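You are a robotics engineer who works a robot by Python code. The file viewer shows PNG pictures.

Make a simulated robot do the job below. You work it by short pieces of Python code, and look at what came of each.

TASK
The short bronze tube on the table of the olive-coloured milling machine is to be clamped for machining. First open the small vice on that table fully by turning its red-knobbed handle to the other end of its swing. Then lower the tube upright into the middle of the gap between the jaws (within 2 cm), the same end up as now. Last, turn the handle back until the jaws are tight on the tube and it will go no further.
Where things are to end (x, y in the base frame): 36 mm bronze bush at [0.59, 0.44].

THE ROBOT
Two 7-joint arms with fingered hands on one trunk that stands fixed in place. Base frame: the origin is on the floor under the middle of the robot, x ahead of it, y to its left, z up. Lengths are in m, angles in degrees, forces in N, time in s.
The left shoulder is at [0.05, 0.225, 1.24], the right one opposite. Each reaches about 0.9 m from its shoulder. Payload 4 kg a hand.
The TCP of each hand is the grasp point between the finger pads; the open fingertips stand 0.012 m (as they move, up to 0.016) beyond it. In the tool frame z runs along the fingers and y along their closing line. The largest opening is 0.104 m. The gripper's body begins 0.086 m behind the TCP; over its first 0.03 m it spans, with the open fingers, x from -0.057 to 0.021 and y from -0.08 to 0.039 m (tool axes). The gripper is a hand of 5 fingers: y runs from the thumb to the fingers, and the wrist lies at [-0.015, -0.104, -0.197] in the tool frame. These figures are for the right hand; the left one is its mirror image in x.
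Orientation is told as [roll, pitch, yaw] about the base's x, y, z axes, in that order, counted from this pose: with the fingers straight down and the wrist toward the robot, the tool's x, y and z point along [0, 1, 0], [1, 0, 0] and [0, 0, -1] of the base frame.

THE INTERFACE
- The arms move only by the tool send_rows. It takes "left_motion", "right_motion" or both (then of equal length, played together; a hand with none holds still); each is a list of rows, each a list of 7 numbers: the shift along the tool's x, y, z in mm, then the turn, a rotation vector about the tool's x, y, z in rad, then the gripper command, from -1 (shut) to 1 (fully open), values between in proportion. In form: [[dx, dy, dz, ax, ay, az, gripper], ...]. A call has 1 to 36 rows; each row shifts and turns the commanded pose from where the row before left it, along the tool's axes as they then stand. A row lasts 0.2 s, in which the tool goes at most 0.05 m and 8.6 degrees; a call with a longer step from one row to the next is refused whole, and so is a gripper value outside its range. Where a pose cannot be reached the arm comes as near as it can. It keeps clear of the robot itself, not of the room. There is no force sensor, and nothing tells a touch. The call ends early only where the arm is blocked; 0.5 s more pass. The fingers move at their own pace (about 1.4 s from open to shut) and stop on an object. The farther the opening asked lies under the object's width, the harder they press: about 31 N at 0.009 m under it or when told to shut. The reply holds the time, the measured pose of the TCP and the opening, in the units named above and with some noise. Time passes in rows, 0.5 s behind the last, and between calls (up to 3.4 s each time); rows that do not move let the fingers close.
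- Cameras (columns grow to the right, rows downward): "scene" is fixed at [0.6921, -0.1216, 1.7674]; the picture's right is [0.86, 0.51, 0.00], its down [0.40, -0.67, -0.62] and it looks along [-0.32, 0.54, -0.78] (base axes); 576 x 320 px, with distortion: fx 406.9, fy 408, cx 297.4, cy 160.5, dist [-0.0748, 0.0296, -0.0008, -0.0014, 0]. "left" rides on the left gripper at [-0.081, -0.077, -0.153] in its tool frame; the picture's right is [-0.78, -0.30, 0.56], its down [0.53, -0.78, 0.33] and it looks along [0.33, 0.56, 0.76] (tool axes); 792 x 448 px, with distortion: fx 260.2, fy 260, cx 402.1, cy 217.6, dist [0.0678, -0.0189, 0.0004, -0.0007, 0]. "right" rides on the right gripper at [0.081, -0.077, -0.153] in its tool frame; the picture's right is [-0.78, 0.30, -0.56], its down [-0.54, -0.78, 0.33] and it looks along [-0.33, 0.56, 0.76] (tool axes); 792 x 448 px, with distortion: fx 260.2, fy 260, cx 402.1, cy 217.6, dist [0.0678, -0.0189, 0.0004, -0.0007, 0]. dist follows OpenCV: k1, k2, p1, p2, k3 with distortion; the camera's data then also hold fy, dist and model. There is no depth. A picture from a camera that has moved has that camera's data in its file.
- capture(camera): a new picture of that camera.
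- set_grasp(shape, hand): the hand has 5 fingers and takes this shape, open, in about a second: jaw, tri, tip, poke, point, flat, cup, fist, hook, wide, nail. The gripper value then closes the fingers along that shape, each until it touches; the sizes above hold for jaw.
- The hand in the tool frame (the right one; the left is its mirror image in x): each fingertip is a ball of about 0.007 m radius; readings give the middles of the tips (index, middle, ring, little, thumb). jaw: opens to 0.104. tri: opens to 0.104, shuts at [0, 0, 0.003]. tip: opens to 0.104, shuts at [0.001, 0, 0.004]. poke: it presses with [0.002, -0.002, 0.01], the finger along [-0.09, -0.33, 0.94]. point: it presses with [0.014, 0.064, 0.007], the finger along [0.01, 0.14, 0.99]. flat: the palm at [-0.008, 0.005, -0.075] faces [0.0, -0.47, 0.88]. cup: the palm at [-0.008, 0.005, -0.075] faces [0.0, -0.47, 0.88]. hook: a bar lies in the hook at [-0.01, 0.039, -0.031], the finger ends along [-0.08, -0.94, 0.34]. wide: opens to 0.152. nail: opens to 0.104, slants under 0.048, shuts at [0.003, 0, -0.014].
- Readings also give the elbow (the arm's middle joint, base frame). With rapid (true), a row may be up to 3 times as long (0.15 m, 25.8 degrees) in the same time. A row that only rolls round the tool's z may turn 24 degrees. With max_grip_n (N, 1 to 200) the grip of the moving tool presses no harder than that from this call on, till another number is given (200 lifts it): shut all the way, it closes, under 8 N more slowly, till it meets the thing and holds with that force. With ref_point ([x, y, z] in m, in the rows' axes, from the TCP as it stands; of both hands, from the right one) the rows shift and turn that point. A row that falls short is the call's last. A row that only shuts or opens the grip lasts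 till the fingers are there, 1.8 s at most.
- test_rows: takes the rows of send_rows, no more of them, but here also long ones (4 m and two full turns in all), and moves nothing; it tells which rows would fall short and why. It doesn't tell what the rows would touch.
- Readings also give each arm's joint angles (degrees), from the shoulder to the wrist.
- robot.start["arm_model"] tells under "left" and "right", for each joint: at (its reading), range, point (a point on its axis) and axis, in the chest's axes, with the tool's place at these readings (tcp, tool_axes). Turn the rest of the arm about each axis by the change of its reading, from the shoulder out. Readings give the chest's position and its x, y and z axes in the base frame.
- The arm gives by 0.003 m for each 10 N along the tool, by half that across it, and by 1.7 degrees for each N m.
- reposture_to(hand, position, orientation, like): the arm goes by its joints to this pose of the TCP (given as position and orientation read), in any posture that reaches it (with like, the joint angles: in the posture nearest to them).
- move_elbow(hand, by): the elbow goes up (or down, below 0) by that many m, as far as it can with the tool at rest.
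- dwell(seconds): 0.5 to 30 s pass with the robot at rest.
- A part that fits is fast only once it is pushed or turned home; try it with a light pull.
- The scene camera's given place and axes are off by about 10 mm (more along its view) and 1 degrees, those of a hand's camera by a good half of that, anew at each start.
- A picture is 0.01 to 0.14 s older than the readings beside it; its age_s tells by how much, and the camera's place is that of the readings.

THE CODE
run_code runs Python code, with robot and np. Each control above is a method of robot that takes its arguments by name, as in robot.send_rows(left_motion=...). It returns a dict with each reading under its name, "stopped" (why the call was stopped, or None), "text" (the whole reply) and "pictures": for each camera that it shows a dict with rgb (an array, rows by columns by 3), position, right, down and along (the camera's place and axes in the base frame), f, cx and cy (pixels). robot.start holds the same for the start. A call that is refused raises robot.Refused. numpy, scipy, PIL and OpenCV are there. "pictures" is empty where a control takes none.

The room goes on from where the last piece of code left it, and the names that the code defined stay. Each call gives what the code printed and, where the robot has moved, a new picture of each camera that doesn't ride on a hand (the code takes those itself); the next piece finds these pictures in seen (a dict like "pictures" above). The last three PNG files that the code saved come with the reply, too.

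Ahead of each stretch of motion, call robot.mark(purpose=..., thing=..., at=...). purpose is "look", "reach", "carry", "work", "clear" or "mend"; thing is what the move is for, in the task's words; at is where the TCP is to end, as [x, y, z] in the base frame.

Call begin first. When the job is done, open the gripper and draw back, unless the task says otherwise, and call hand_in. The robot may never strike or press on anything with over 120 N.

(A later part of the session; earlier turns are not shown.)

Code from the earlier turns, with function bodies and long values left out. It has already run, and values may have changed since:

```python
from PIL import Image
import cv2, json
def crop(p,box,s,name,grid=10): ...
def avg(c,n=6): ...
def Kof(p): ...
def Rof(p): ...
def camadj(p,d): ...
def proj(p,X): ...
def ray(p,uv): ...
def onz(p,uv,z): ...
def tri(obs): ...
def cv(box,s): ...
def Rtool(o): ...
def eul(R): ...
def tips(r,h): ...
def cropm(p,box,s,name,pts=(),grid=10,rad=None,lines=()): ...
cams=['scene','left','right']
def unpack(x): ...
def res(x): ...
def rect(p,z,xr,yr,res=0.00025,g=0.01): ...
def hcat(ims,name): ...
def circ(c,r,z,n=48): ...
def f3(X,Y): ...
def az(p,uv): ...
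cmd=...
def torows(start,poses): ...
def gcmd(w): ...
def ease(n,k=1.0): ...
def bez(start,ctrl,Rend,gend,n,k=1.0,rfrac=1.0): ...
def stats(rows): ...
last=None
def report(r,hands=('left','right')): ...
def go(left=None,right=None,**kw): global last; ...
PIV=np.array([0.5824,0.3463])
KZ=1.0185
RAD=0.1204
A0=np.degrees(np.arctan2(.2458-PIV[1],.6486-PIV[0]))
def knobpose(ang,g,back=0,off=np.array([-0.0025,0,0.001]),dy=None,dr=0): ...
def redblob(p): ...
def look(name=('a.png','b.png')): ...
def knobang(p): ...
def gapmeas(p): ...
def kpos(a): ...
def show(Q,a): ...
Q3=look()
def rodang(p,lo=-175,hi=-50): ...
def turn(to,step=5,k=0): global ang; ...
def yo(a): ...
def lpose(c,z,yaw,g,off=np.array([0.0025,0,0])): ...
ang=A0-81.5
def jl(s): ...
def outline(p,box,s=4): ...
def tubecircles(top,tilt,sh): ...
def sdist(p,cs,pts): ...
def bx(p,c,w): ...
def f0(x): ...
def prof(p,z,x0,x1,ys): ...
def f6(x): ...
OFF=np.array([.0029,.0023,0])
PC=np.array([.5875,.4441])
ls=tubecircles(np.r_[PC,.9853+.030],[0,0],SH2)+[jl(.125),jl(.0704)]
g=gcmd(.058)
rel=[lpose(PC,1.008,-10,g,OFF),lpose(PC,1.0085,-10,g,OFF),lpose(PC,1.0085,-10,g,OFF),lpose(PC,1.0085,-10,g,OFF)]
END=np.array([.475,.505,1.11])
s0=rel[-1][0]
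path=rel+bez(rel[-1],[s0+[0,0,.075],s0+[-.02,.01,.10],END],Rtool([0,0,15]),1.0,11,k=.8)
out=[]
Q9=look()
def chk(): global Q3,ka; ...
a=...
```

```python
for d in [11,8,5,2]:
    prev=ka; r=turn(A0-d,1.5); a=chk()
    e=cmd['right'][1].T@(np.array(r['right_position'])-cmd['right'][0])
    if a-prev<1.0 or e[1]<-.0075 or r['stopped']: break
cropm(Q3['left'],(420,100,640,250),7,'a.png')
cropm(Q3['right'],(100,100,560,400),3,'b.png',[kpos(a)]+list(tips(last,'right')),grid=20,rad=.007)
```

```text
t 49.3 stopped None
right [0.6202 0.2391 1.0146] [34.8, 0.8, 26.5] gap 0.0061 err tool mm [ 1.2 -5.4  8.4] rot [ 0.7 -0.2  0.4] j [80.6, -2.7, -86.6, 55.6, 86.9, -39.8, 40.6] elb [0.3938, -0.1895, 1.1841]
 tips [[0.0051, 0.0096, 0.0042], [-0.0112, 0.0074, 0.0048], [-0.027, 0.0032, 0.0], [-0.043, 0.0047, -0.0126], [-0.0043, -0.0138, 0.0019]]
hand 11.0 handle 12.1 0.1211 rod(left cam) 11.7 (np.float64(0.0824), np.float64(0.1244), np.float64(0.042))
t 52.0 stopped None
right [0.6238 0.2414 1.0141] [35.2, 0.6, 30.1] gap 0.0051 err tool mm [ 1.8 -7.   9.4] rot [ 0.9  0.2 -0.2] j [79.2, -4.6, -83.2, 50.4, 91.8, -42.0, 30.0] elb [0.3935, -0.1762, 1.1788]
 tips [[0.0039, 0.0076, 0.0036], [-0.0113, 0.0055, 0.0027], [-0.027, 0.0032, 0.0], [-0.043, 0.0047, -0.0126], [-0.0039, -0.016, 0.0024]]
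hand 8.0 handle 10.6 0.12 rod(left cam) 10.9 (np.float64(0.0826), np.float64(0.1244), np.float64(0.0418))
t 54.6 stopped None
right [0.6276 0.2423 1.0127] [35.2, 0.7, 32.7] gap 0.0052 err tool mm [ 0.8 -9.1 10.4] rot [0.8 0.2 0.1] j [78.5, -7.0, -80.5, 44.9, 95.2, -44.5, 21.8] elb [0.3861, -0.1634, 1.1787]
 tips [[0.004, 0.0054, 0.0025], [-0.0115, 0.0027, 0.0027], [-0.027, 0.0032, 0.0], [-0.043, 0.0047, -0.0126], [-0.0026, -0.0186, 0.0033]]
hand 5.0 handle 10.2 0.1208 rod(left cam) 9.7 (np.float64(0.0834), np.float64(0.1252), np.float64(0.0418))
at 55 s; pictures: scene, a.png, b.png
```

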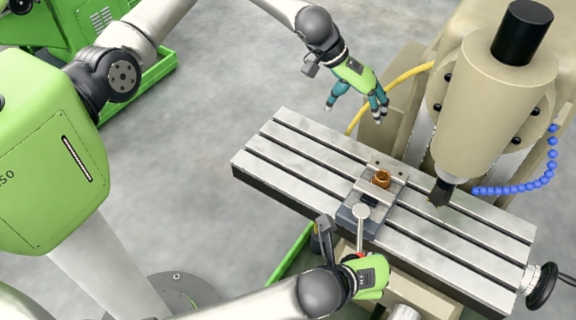

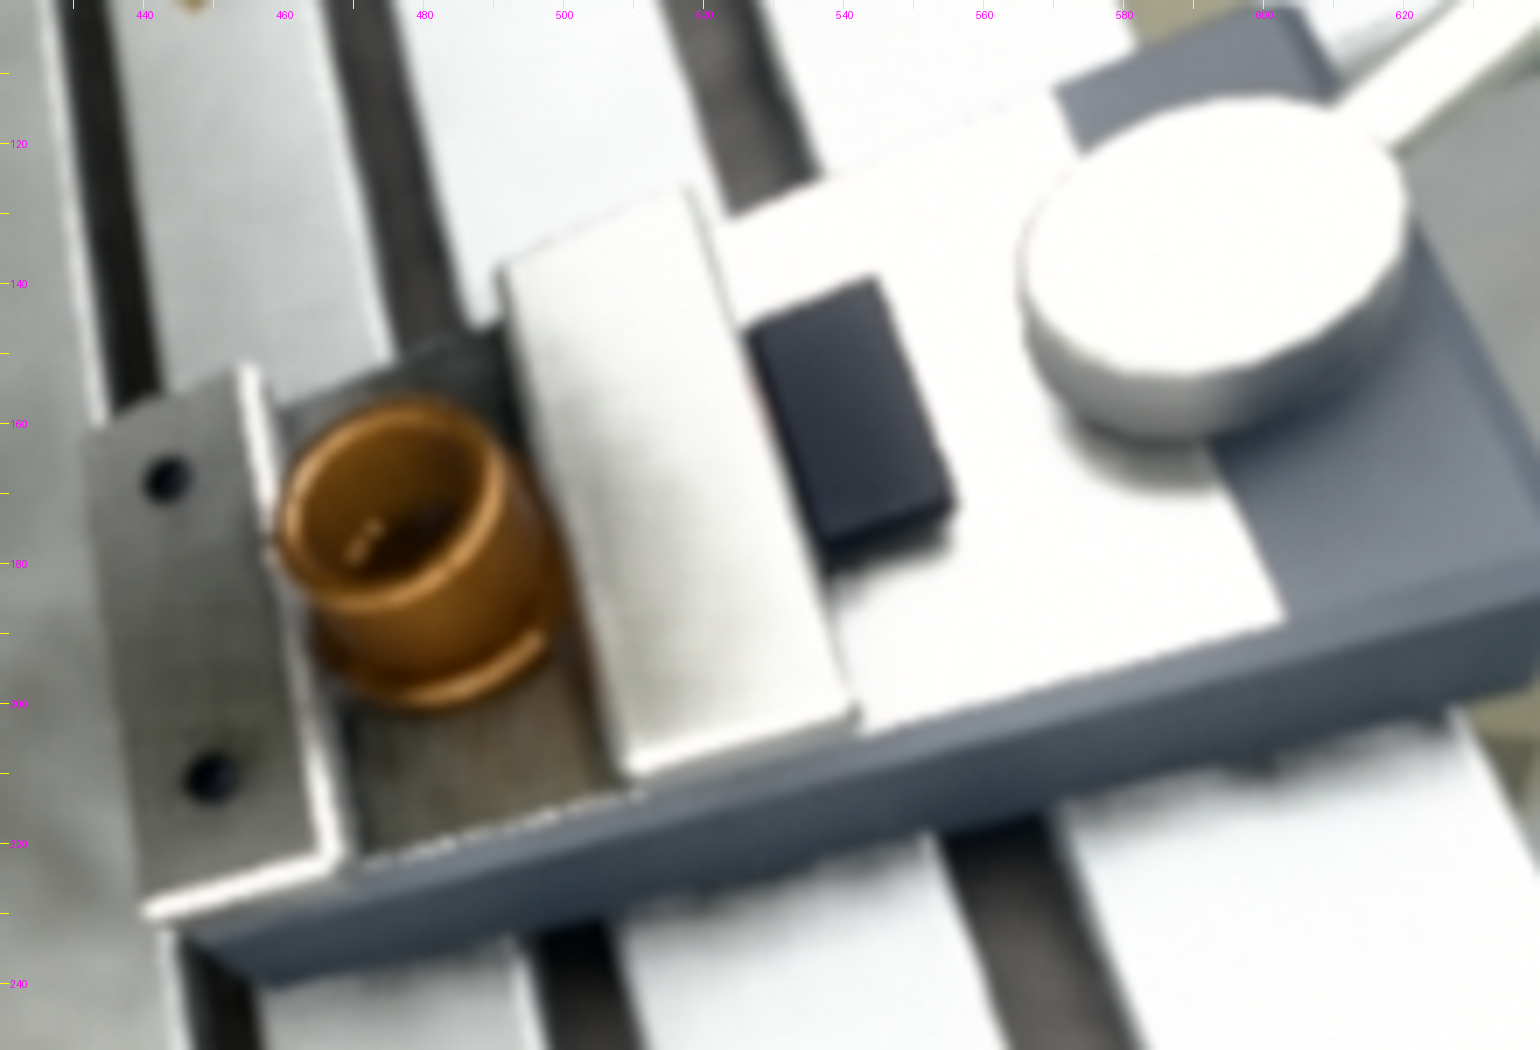

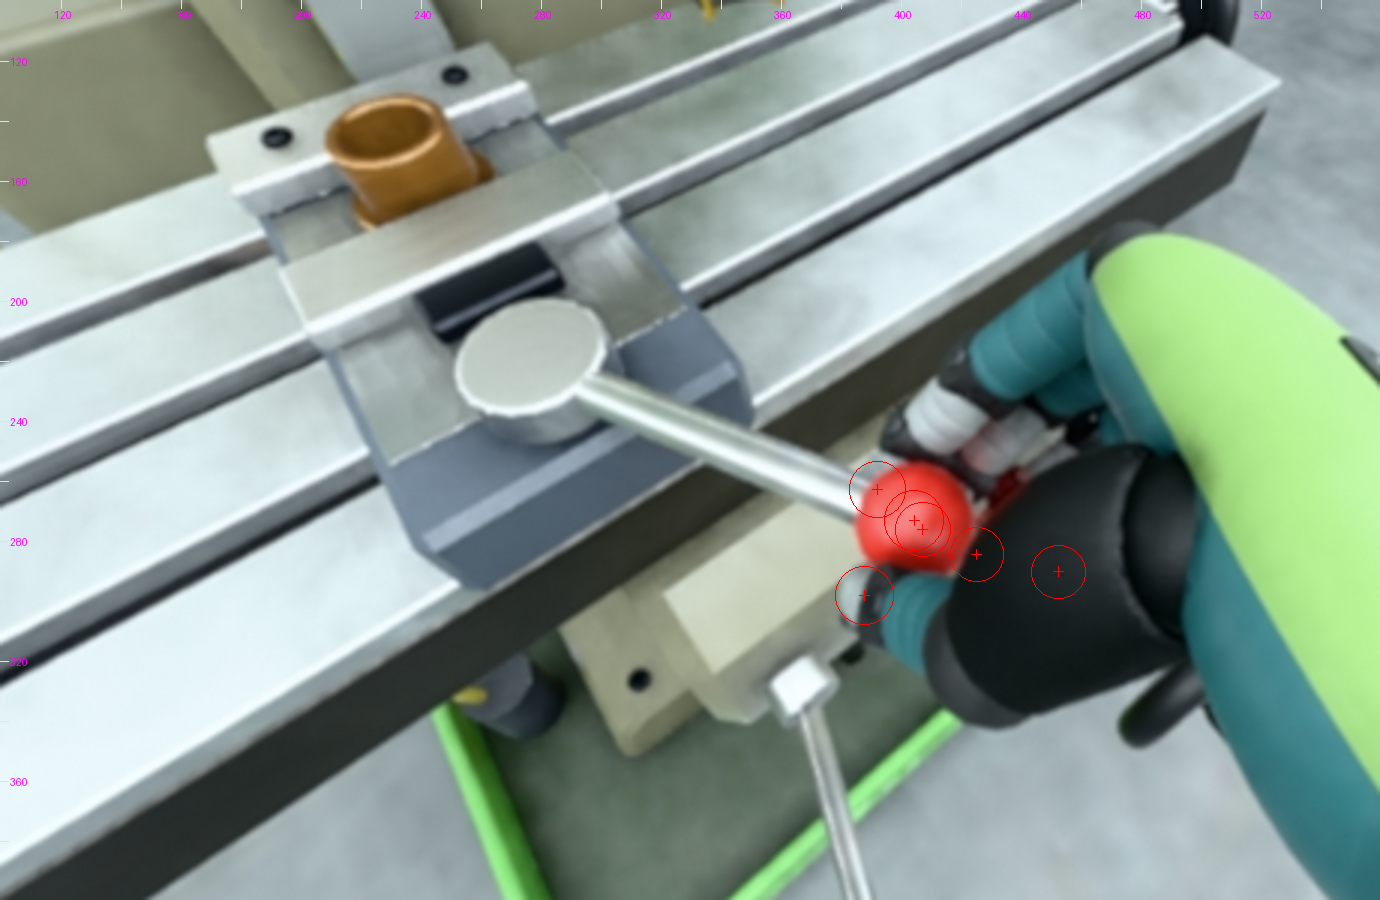

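```python
def rodfine(p):
    g=p['rgb'].mean(2).astype(np.float32); rs=np.linspace(.06,.098,40); A_=np.arange(-75,-58,.05)
    def samp(a,o):
        a=np.radians(a); u=np.array([np.cos(a),np.sin(a)]); v=np.array([-u[1],u[0]])
        W=np.c_[PIV+rs[:,None]*u+o*v,KZ-(RAD-rs)*0.175]; uv=proj(p,W).astype(np.float32)
        return cv2.remap(g,uv[None,:,0],uv[None,:,1],cv2.INTER_CUBIC)[0].mean()
    sc=[np.mean([samp(a,o) for o in (-.003,-.0015,0,.0015,.003)])-.5*(samp(a,-.007)+samp(a,.007)) for a in A_]
    return round(A0-A_[int(np.argmax(sc))],2)
Qa=Q3; print('before',rodfine(Qa['scene']))
r=turn(A0-3,1); a=chk(); Qb=Q3; print('after',rodfine(Qb['scene']))
crop(Qa['scene'],(330,160,420,280),7,'t.png'); i1=Image.open('t.png').copy(); crop(Qb['scene'],(330,160,420,280),7,'t.png'); hcat([i1,Image.open('t.png').copy()],'a.png')
```

```text
before 10.82
t 58.1 stopped None
right [0.6298 0.2443 1.0141] [34.9, 0.3, 35.0] gap 0.0057 err tool mm [  2.5 -10.1   9.9] rot [ 0.6 -0.1 -0.3] j [79.7, -8.6, -82.5, 40.9, 101.8, -44.7, 15.2] elb [0.3873, -0.153, 1.1791]
 tips [[0.0037, 0.0043, 0.0033], [-0.0114, 0.0031, 0.002], [-0.027, 0.0032, 0.0], [-0.043, 0.0047, -0.0126], [-0.0028, -0.0226, 0.0025]]
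hand 3.0 handle 9.2 0.1207 rod(left cam) 9.1 (np.float64(0.0832), np.float64(0.1252), np.float64(0.042))
after 10.32
at 59 s; pictures: scene, t.png, a.png
```

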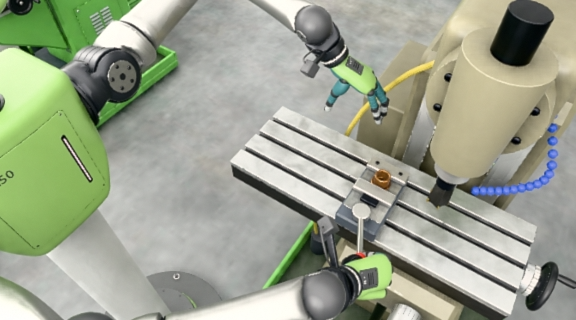

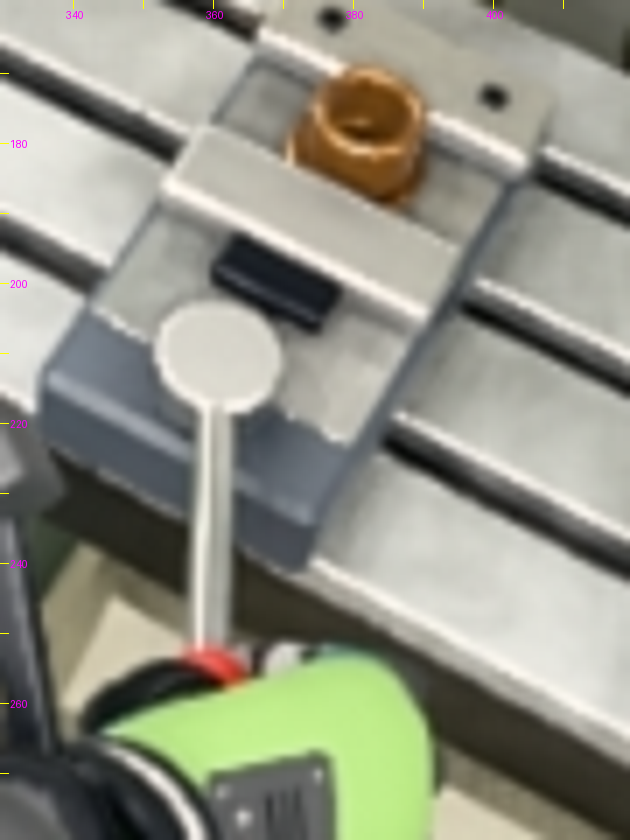

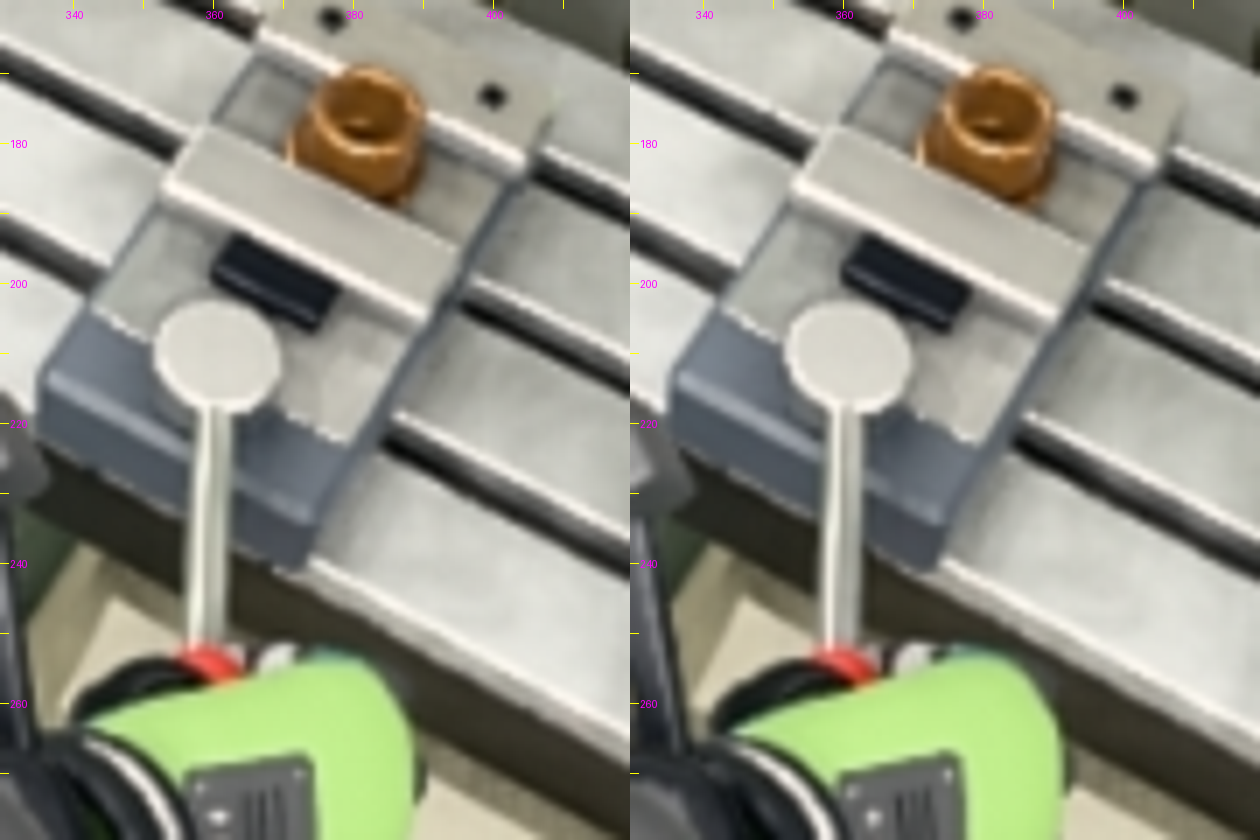

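```python
rel=[knobpose(A0-d,1.0,back=b) for d,b in [(3.5,0),(5,-.002),(7,-.003),(8.5,-.003),(9,0)]]
s0=rel[-1][0]; zt_=rel[-1][1][:,2]; END=np.array([.60,.13,1.13])
path=rel+bez(rel[-1],[s0-zt_*.07,s0-zt_*.11+[-.02,-.01,0],END],Rtool([25,0,28]),1.0,9,k=.7)
rows=torows(cmd['right'],path); print(stats(rows)); t=robot.test_rows(right_motion=rows); print(t['text'])
if 'fall short:' not in t['text']:
    robot.mark(purpose='clear',thing='red-knobbed handle of the vice',at=[float(v) for v in END])
    r=go(right=path)
    Qc=look(); print('rod',rodfine(Qc['scene']),'knob',A0-knobang(Qc['right'])[0],A0-knobang(Qc['scene'])[0],gapmeas(Qc['left']))
    vs=[(Qc['left'],35),(Qc['scene'],16),(Qc['right'],35)]; ims=[]
    FC=np.array([.587,.450]); ls=tubecircles(np.r_[FC,.9853+.030],[0,0],[.0175,.030,.0215,.003])
    for p,w in vs:
        b=bx(p,np.r_[FC,1.0],w); cropm(p,b,int(560/(2*w)),'t.png',lines=[ls[0],ls[3]]); ims.append(Image.open('t.png').copy())
    hcat(ims,'a.png'); cropm(Qc['scene'],(220,60,576,320),4,'b.png',grid=20); cropm(Qc['right'],(0,0,792,448),2,'c.png',grid=20)
```

```text
(14, np.float64(23.7), np.float64(2.0))
every row is in reach
right fingertips at the last pose, as now bent (base frame): [[0.602, 0.136, 1.13], [0.607, 0.123, 1.124], [0.614, 0.109, 1.119], [0.625, 0.093, 1.124], [0.582, 0.118, 1.127]]
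t 64.1 stopped None
right [0.6003 0.1294 1.131 ] [25.1, -0.2, 28.0] gap 0.0962 err tool mm [-0.2 -0.  -1.2] rot [-0.2  0.1 -0.1] j [97.6, 14.6, -90.8, 78.6, 90.7, -49.0, 46.8] elb [0.3911, -0.2944, 1.2874]
rod 13.42 knob 13.923154715403285 13.763154715403289 (np.float64(0.083), np.float64(0.1254), np.float64(0.0424))
at 65 s; pictures: scene, a.png, b.png, c.png
```

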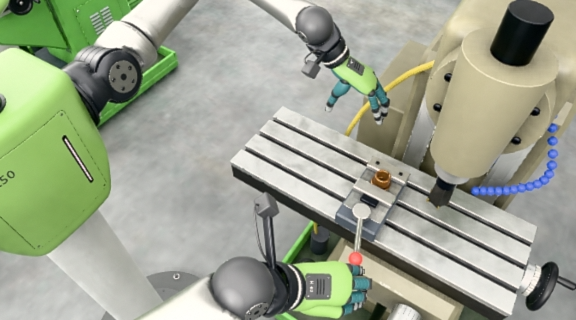

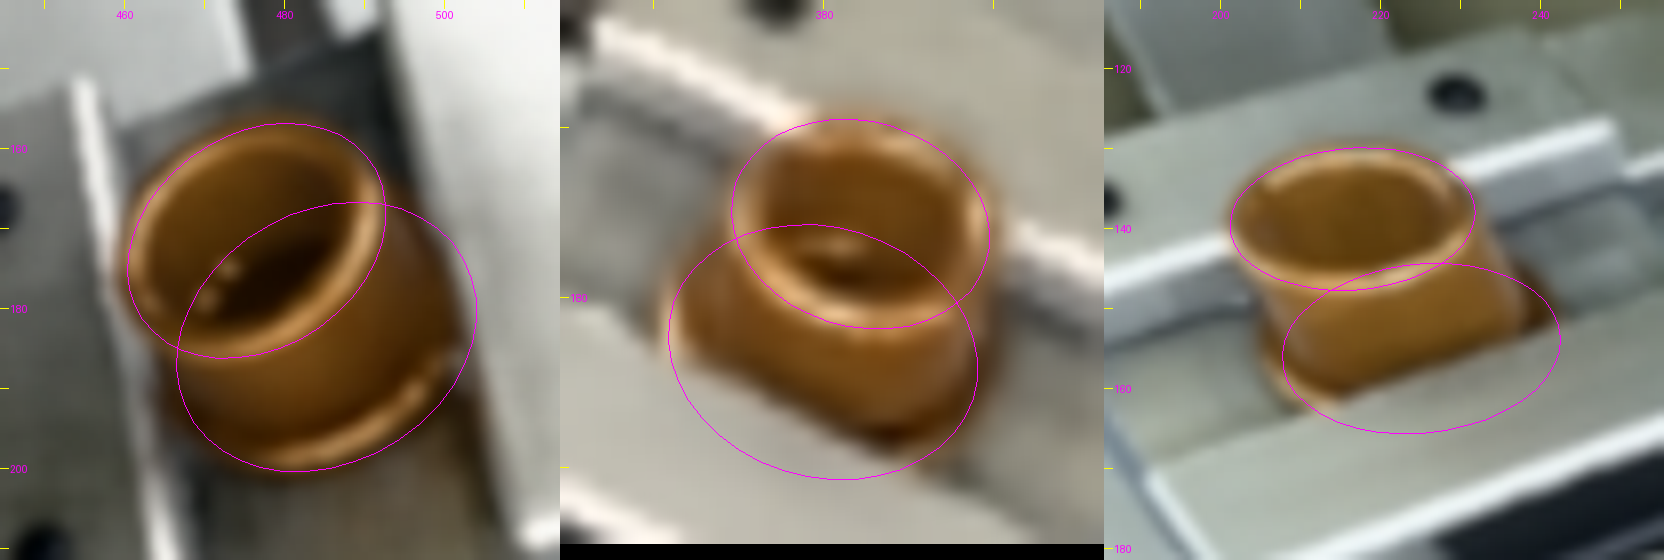

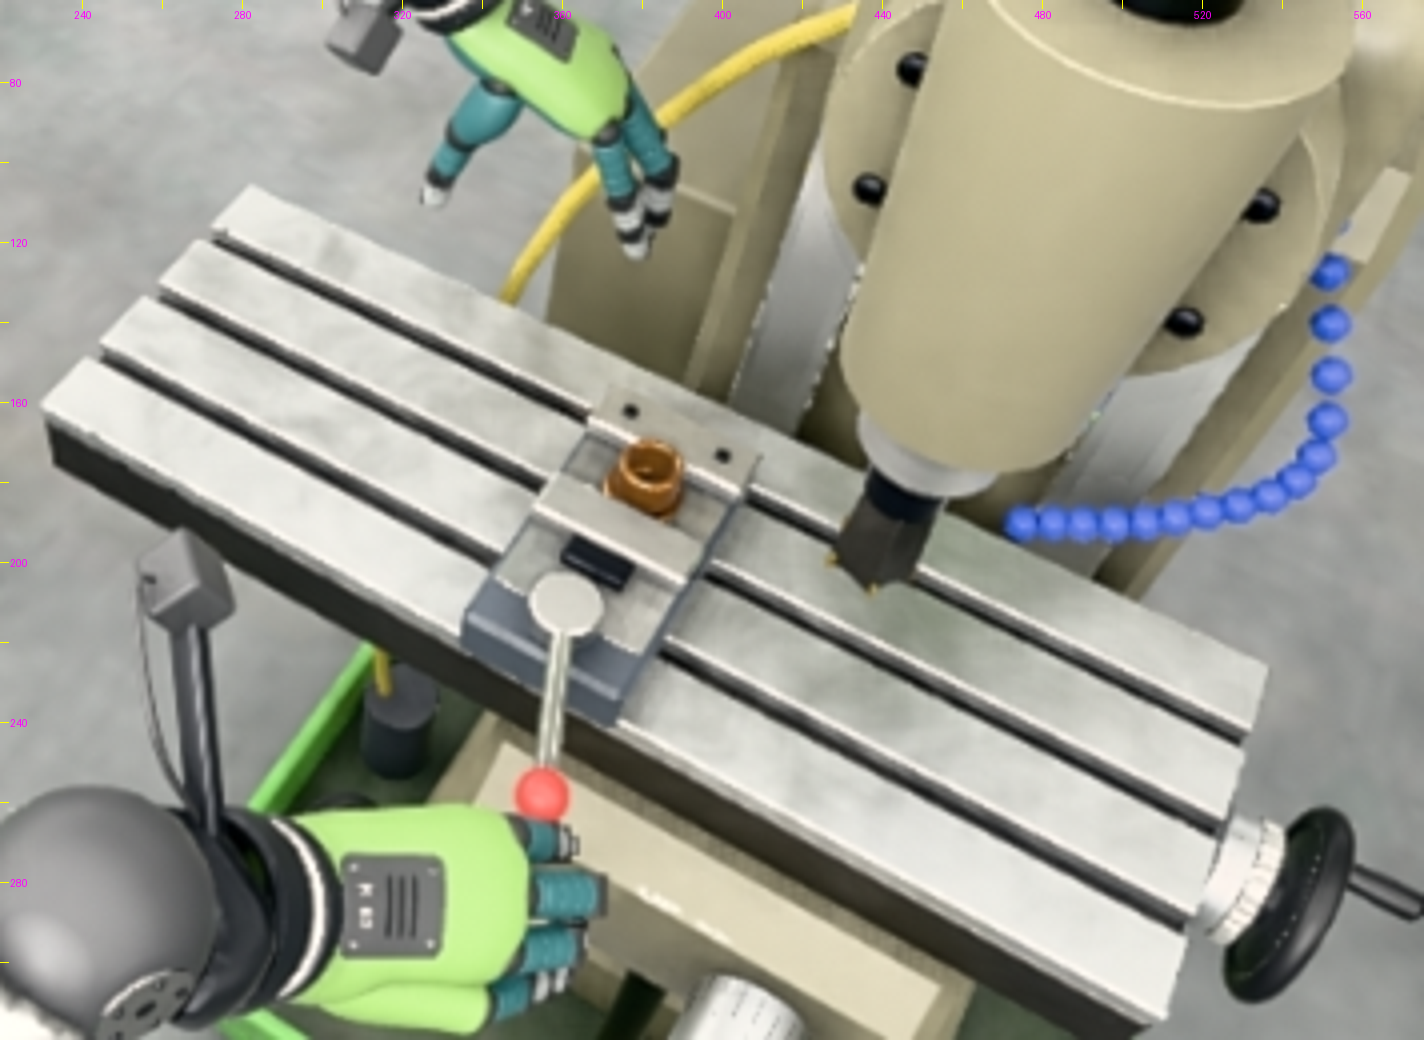

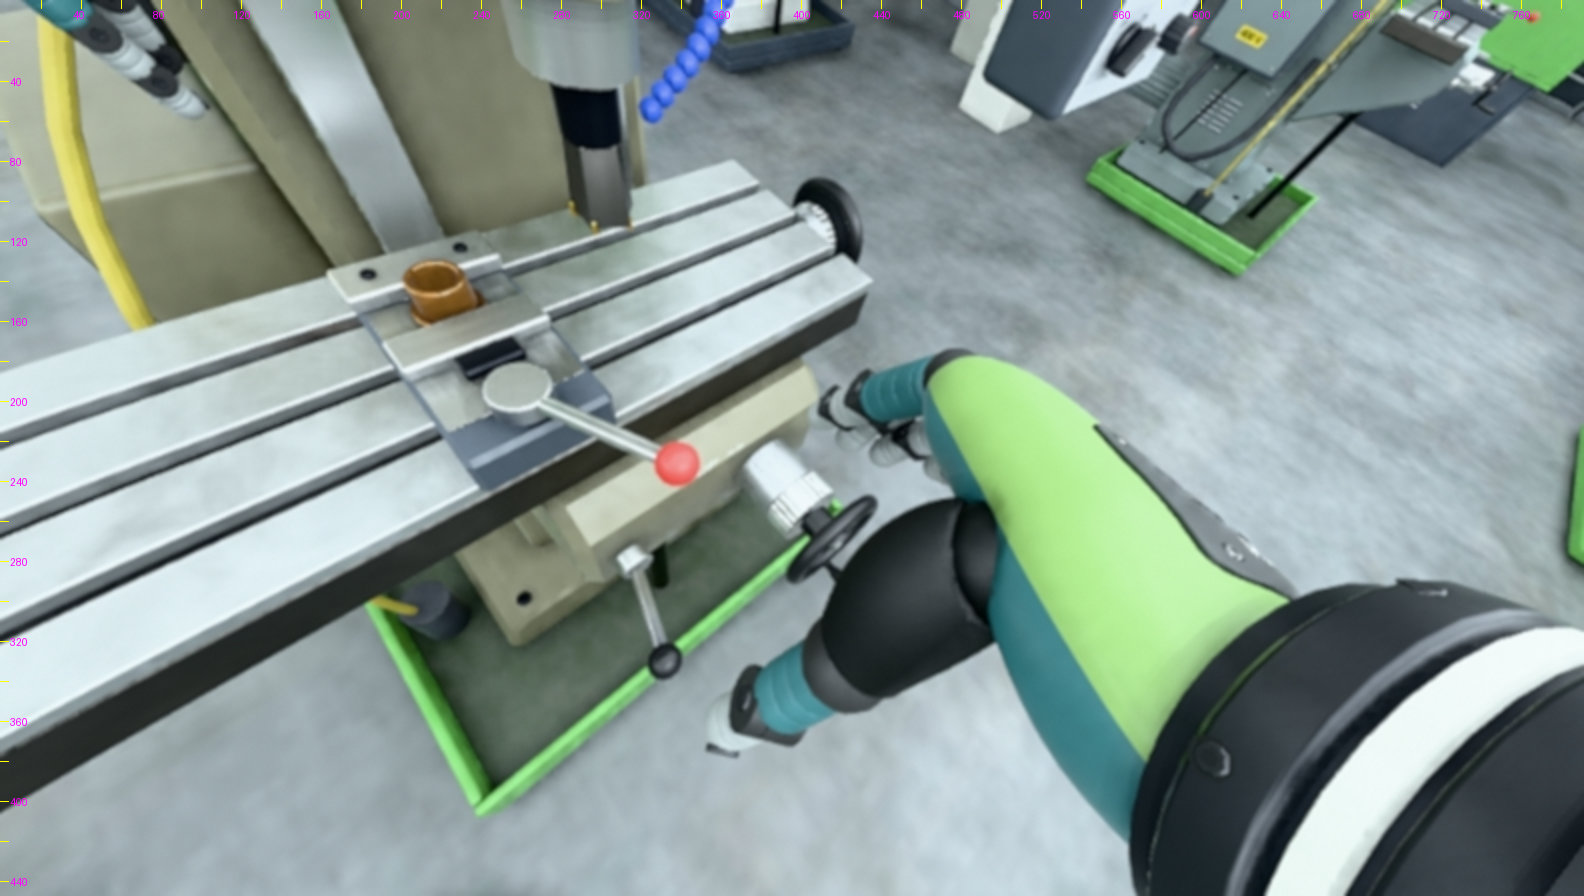

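```python
r=robot.dwell(seconds=3)
Qd=look(); print('rod',rodfine(Qd['scene']),'knob',A0-knobang(Qd['right'])[0],A0-knobang(Qd['scene'])[0],gapmeas(Qd['left']))
print('knob px',redblob(Qc['scene'])[1],redblob(Qd['scene'])[1],redblob(Qc['right'])[1],redblob(Qd['right'])[1])
c1=np.r_[FC,1.0]; vs=[(Qd['left'],35),(Qd['scene'],16),(Qd['right'],35)]
cen=[]
for p,w in vs:
    o=outline(p,bx(p,c1,w)); u=proj(p,np.r_[FC,1.0153])[0]; cen.append(o)
hcat([rect(Qd[c],1.0153,(.54,.64),(.40,.50),.0002) for c in cams],'a.png')
```

```text
rod 13.42 knob 13.943154715403281 13.663154715403294 (np.float64(0.083), np.float64(0.1254), np.float64(0.0424))
knob px [355.25   258.0976] [355.375  258.0375] [338.0613 231.5662] [338.088  231.5575]
at 71 s; pictures: scene, a.png
```

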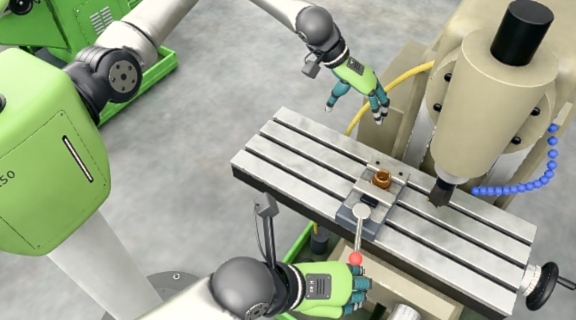

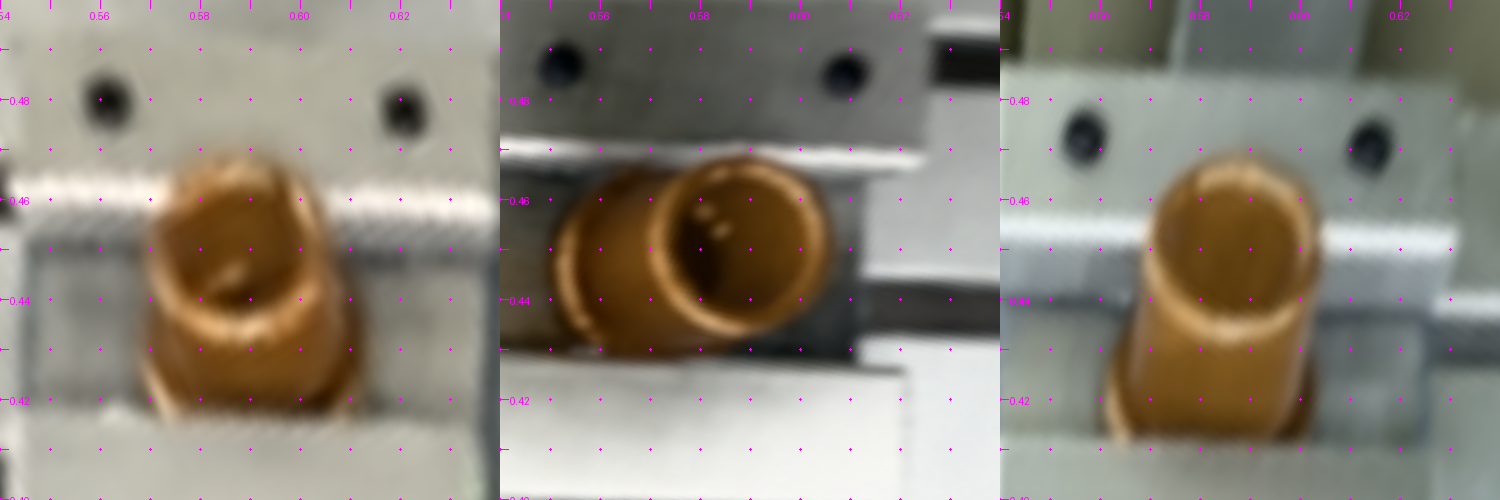

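Request:
hand_in()

```text
Handed in.
```

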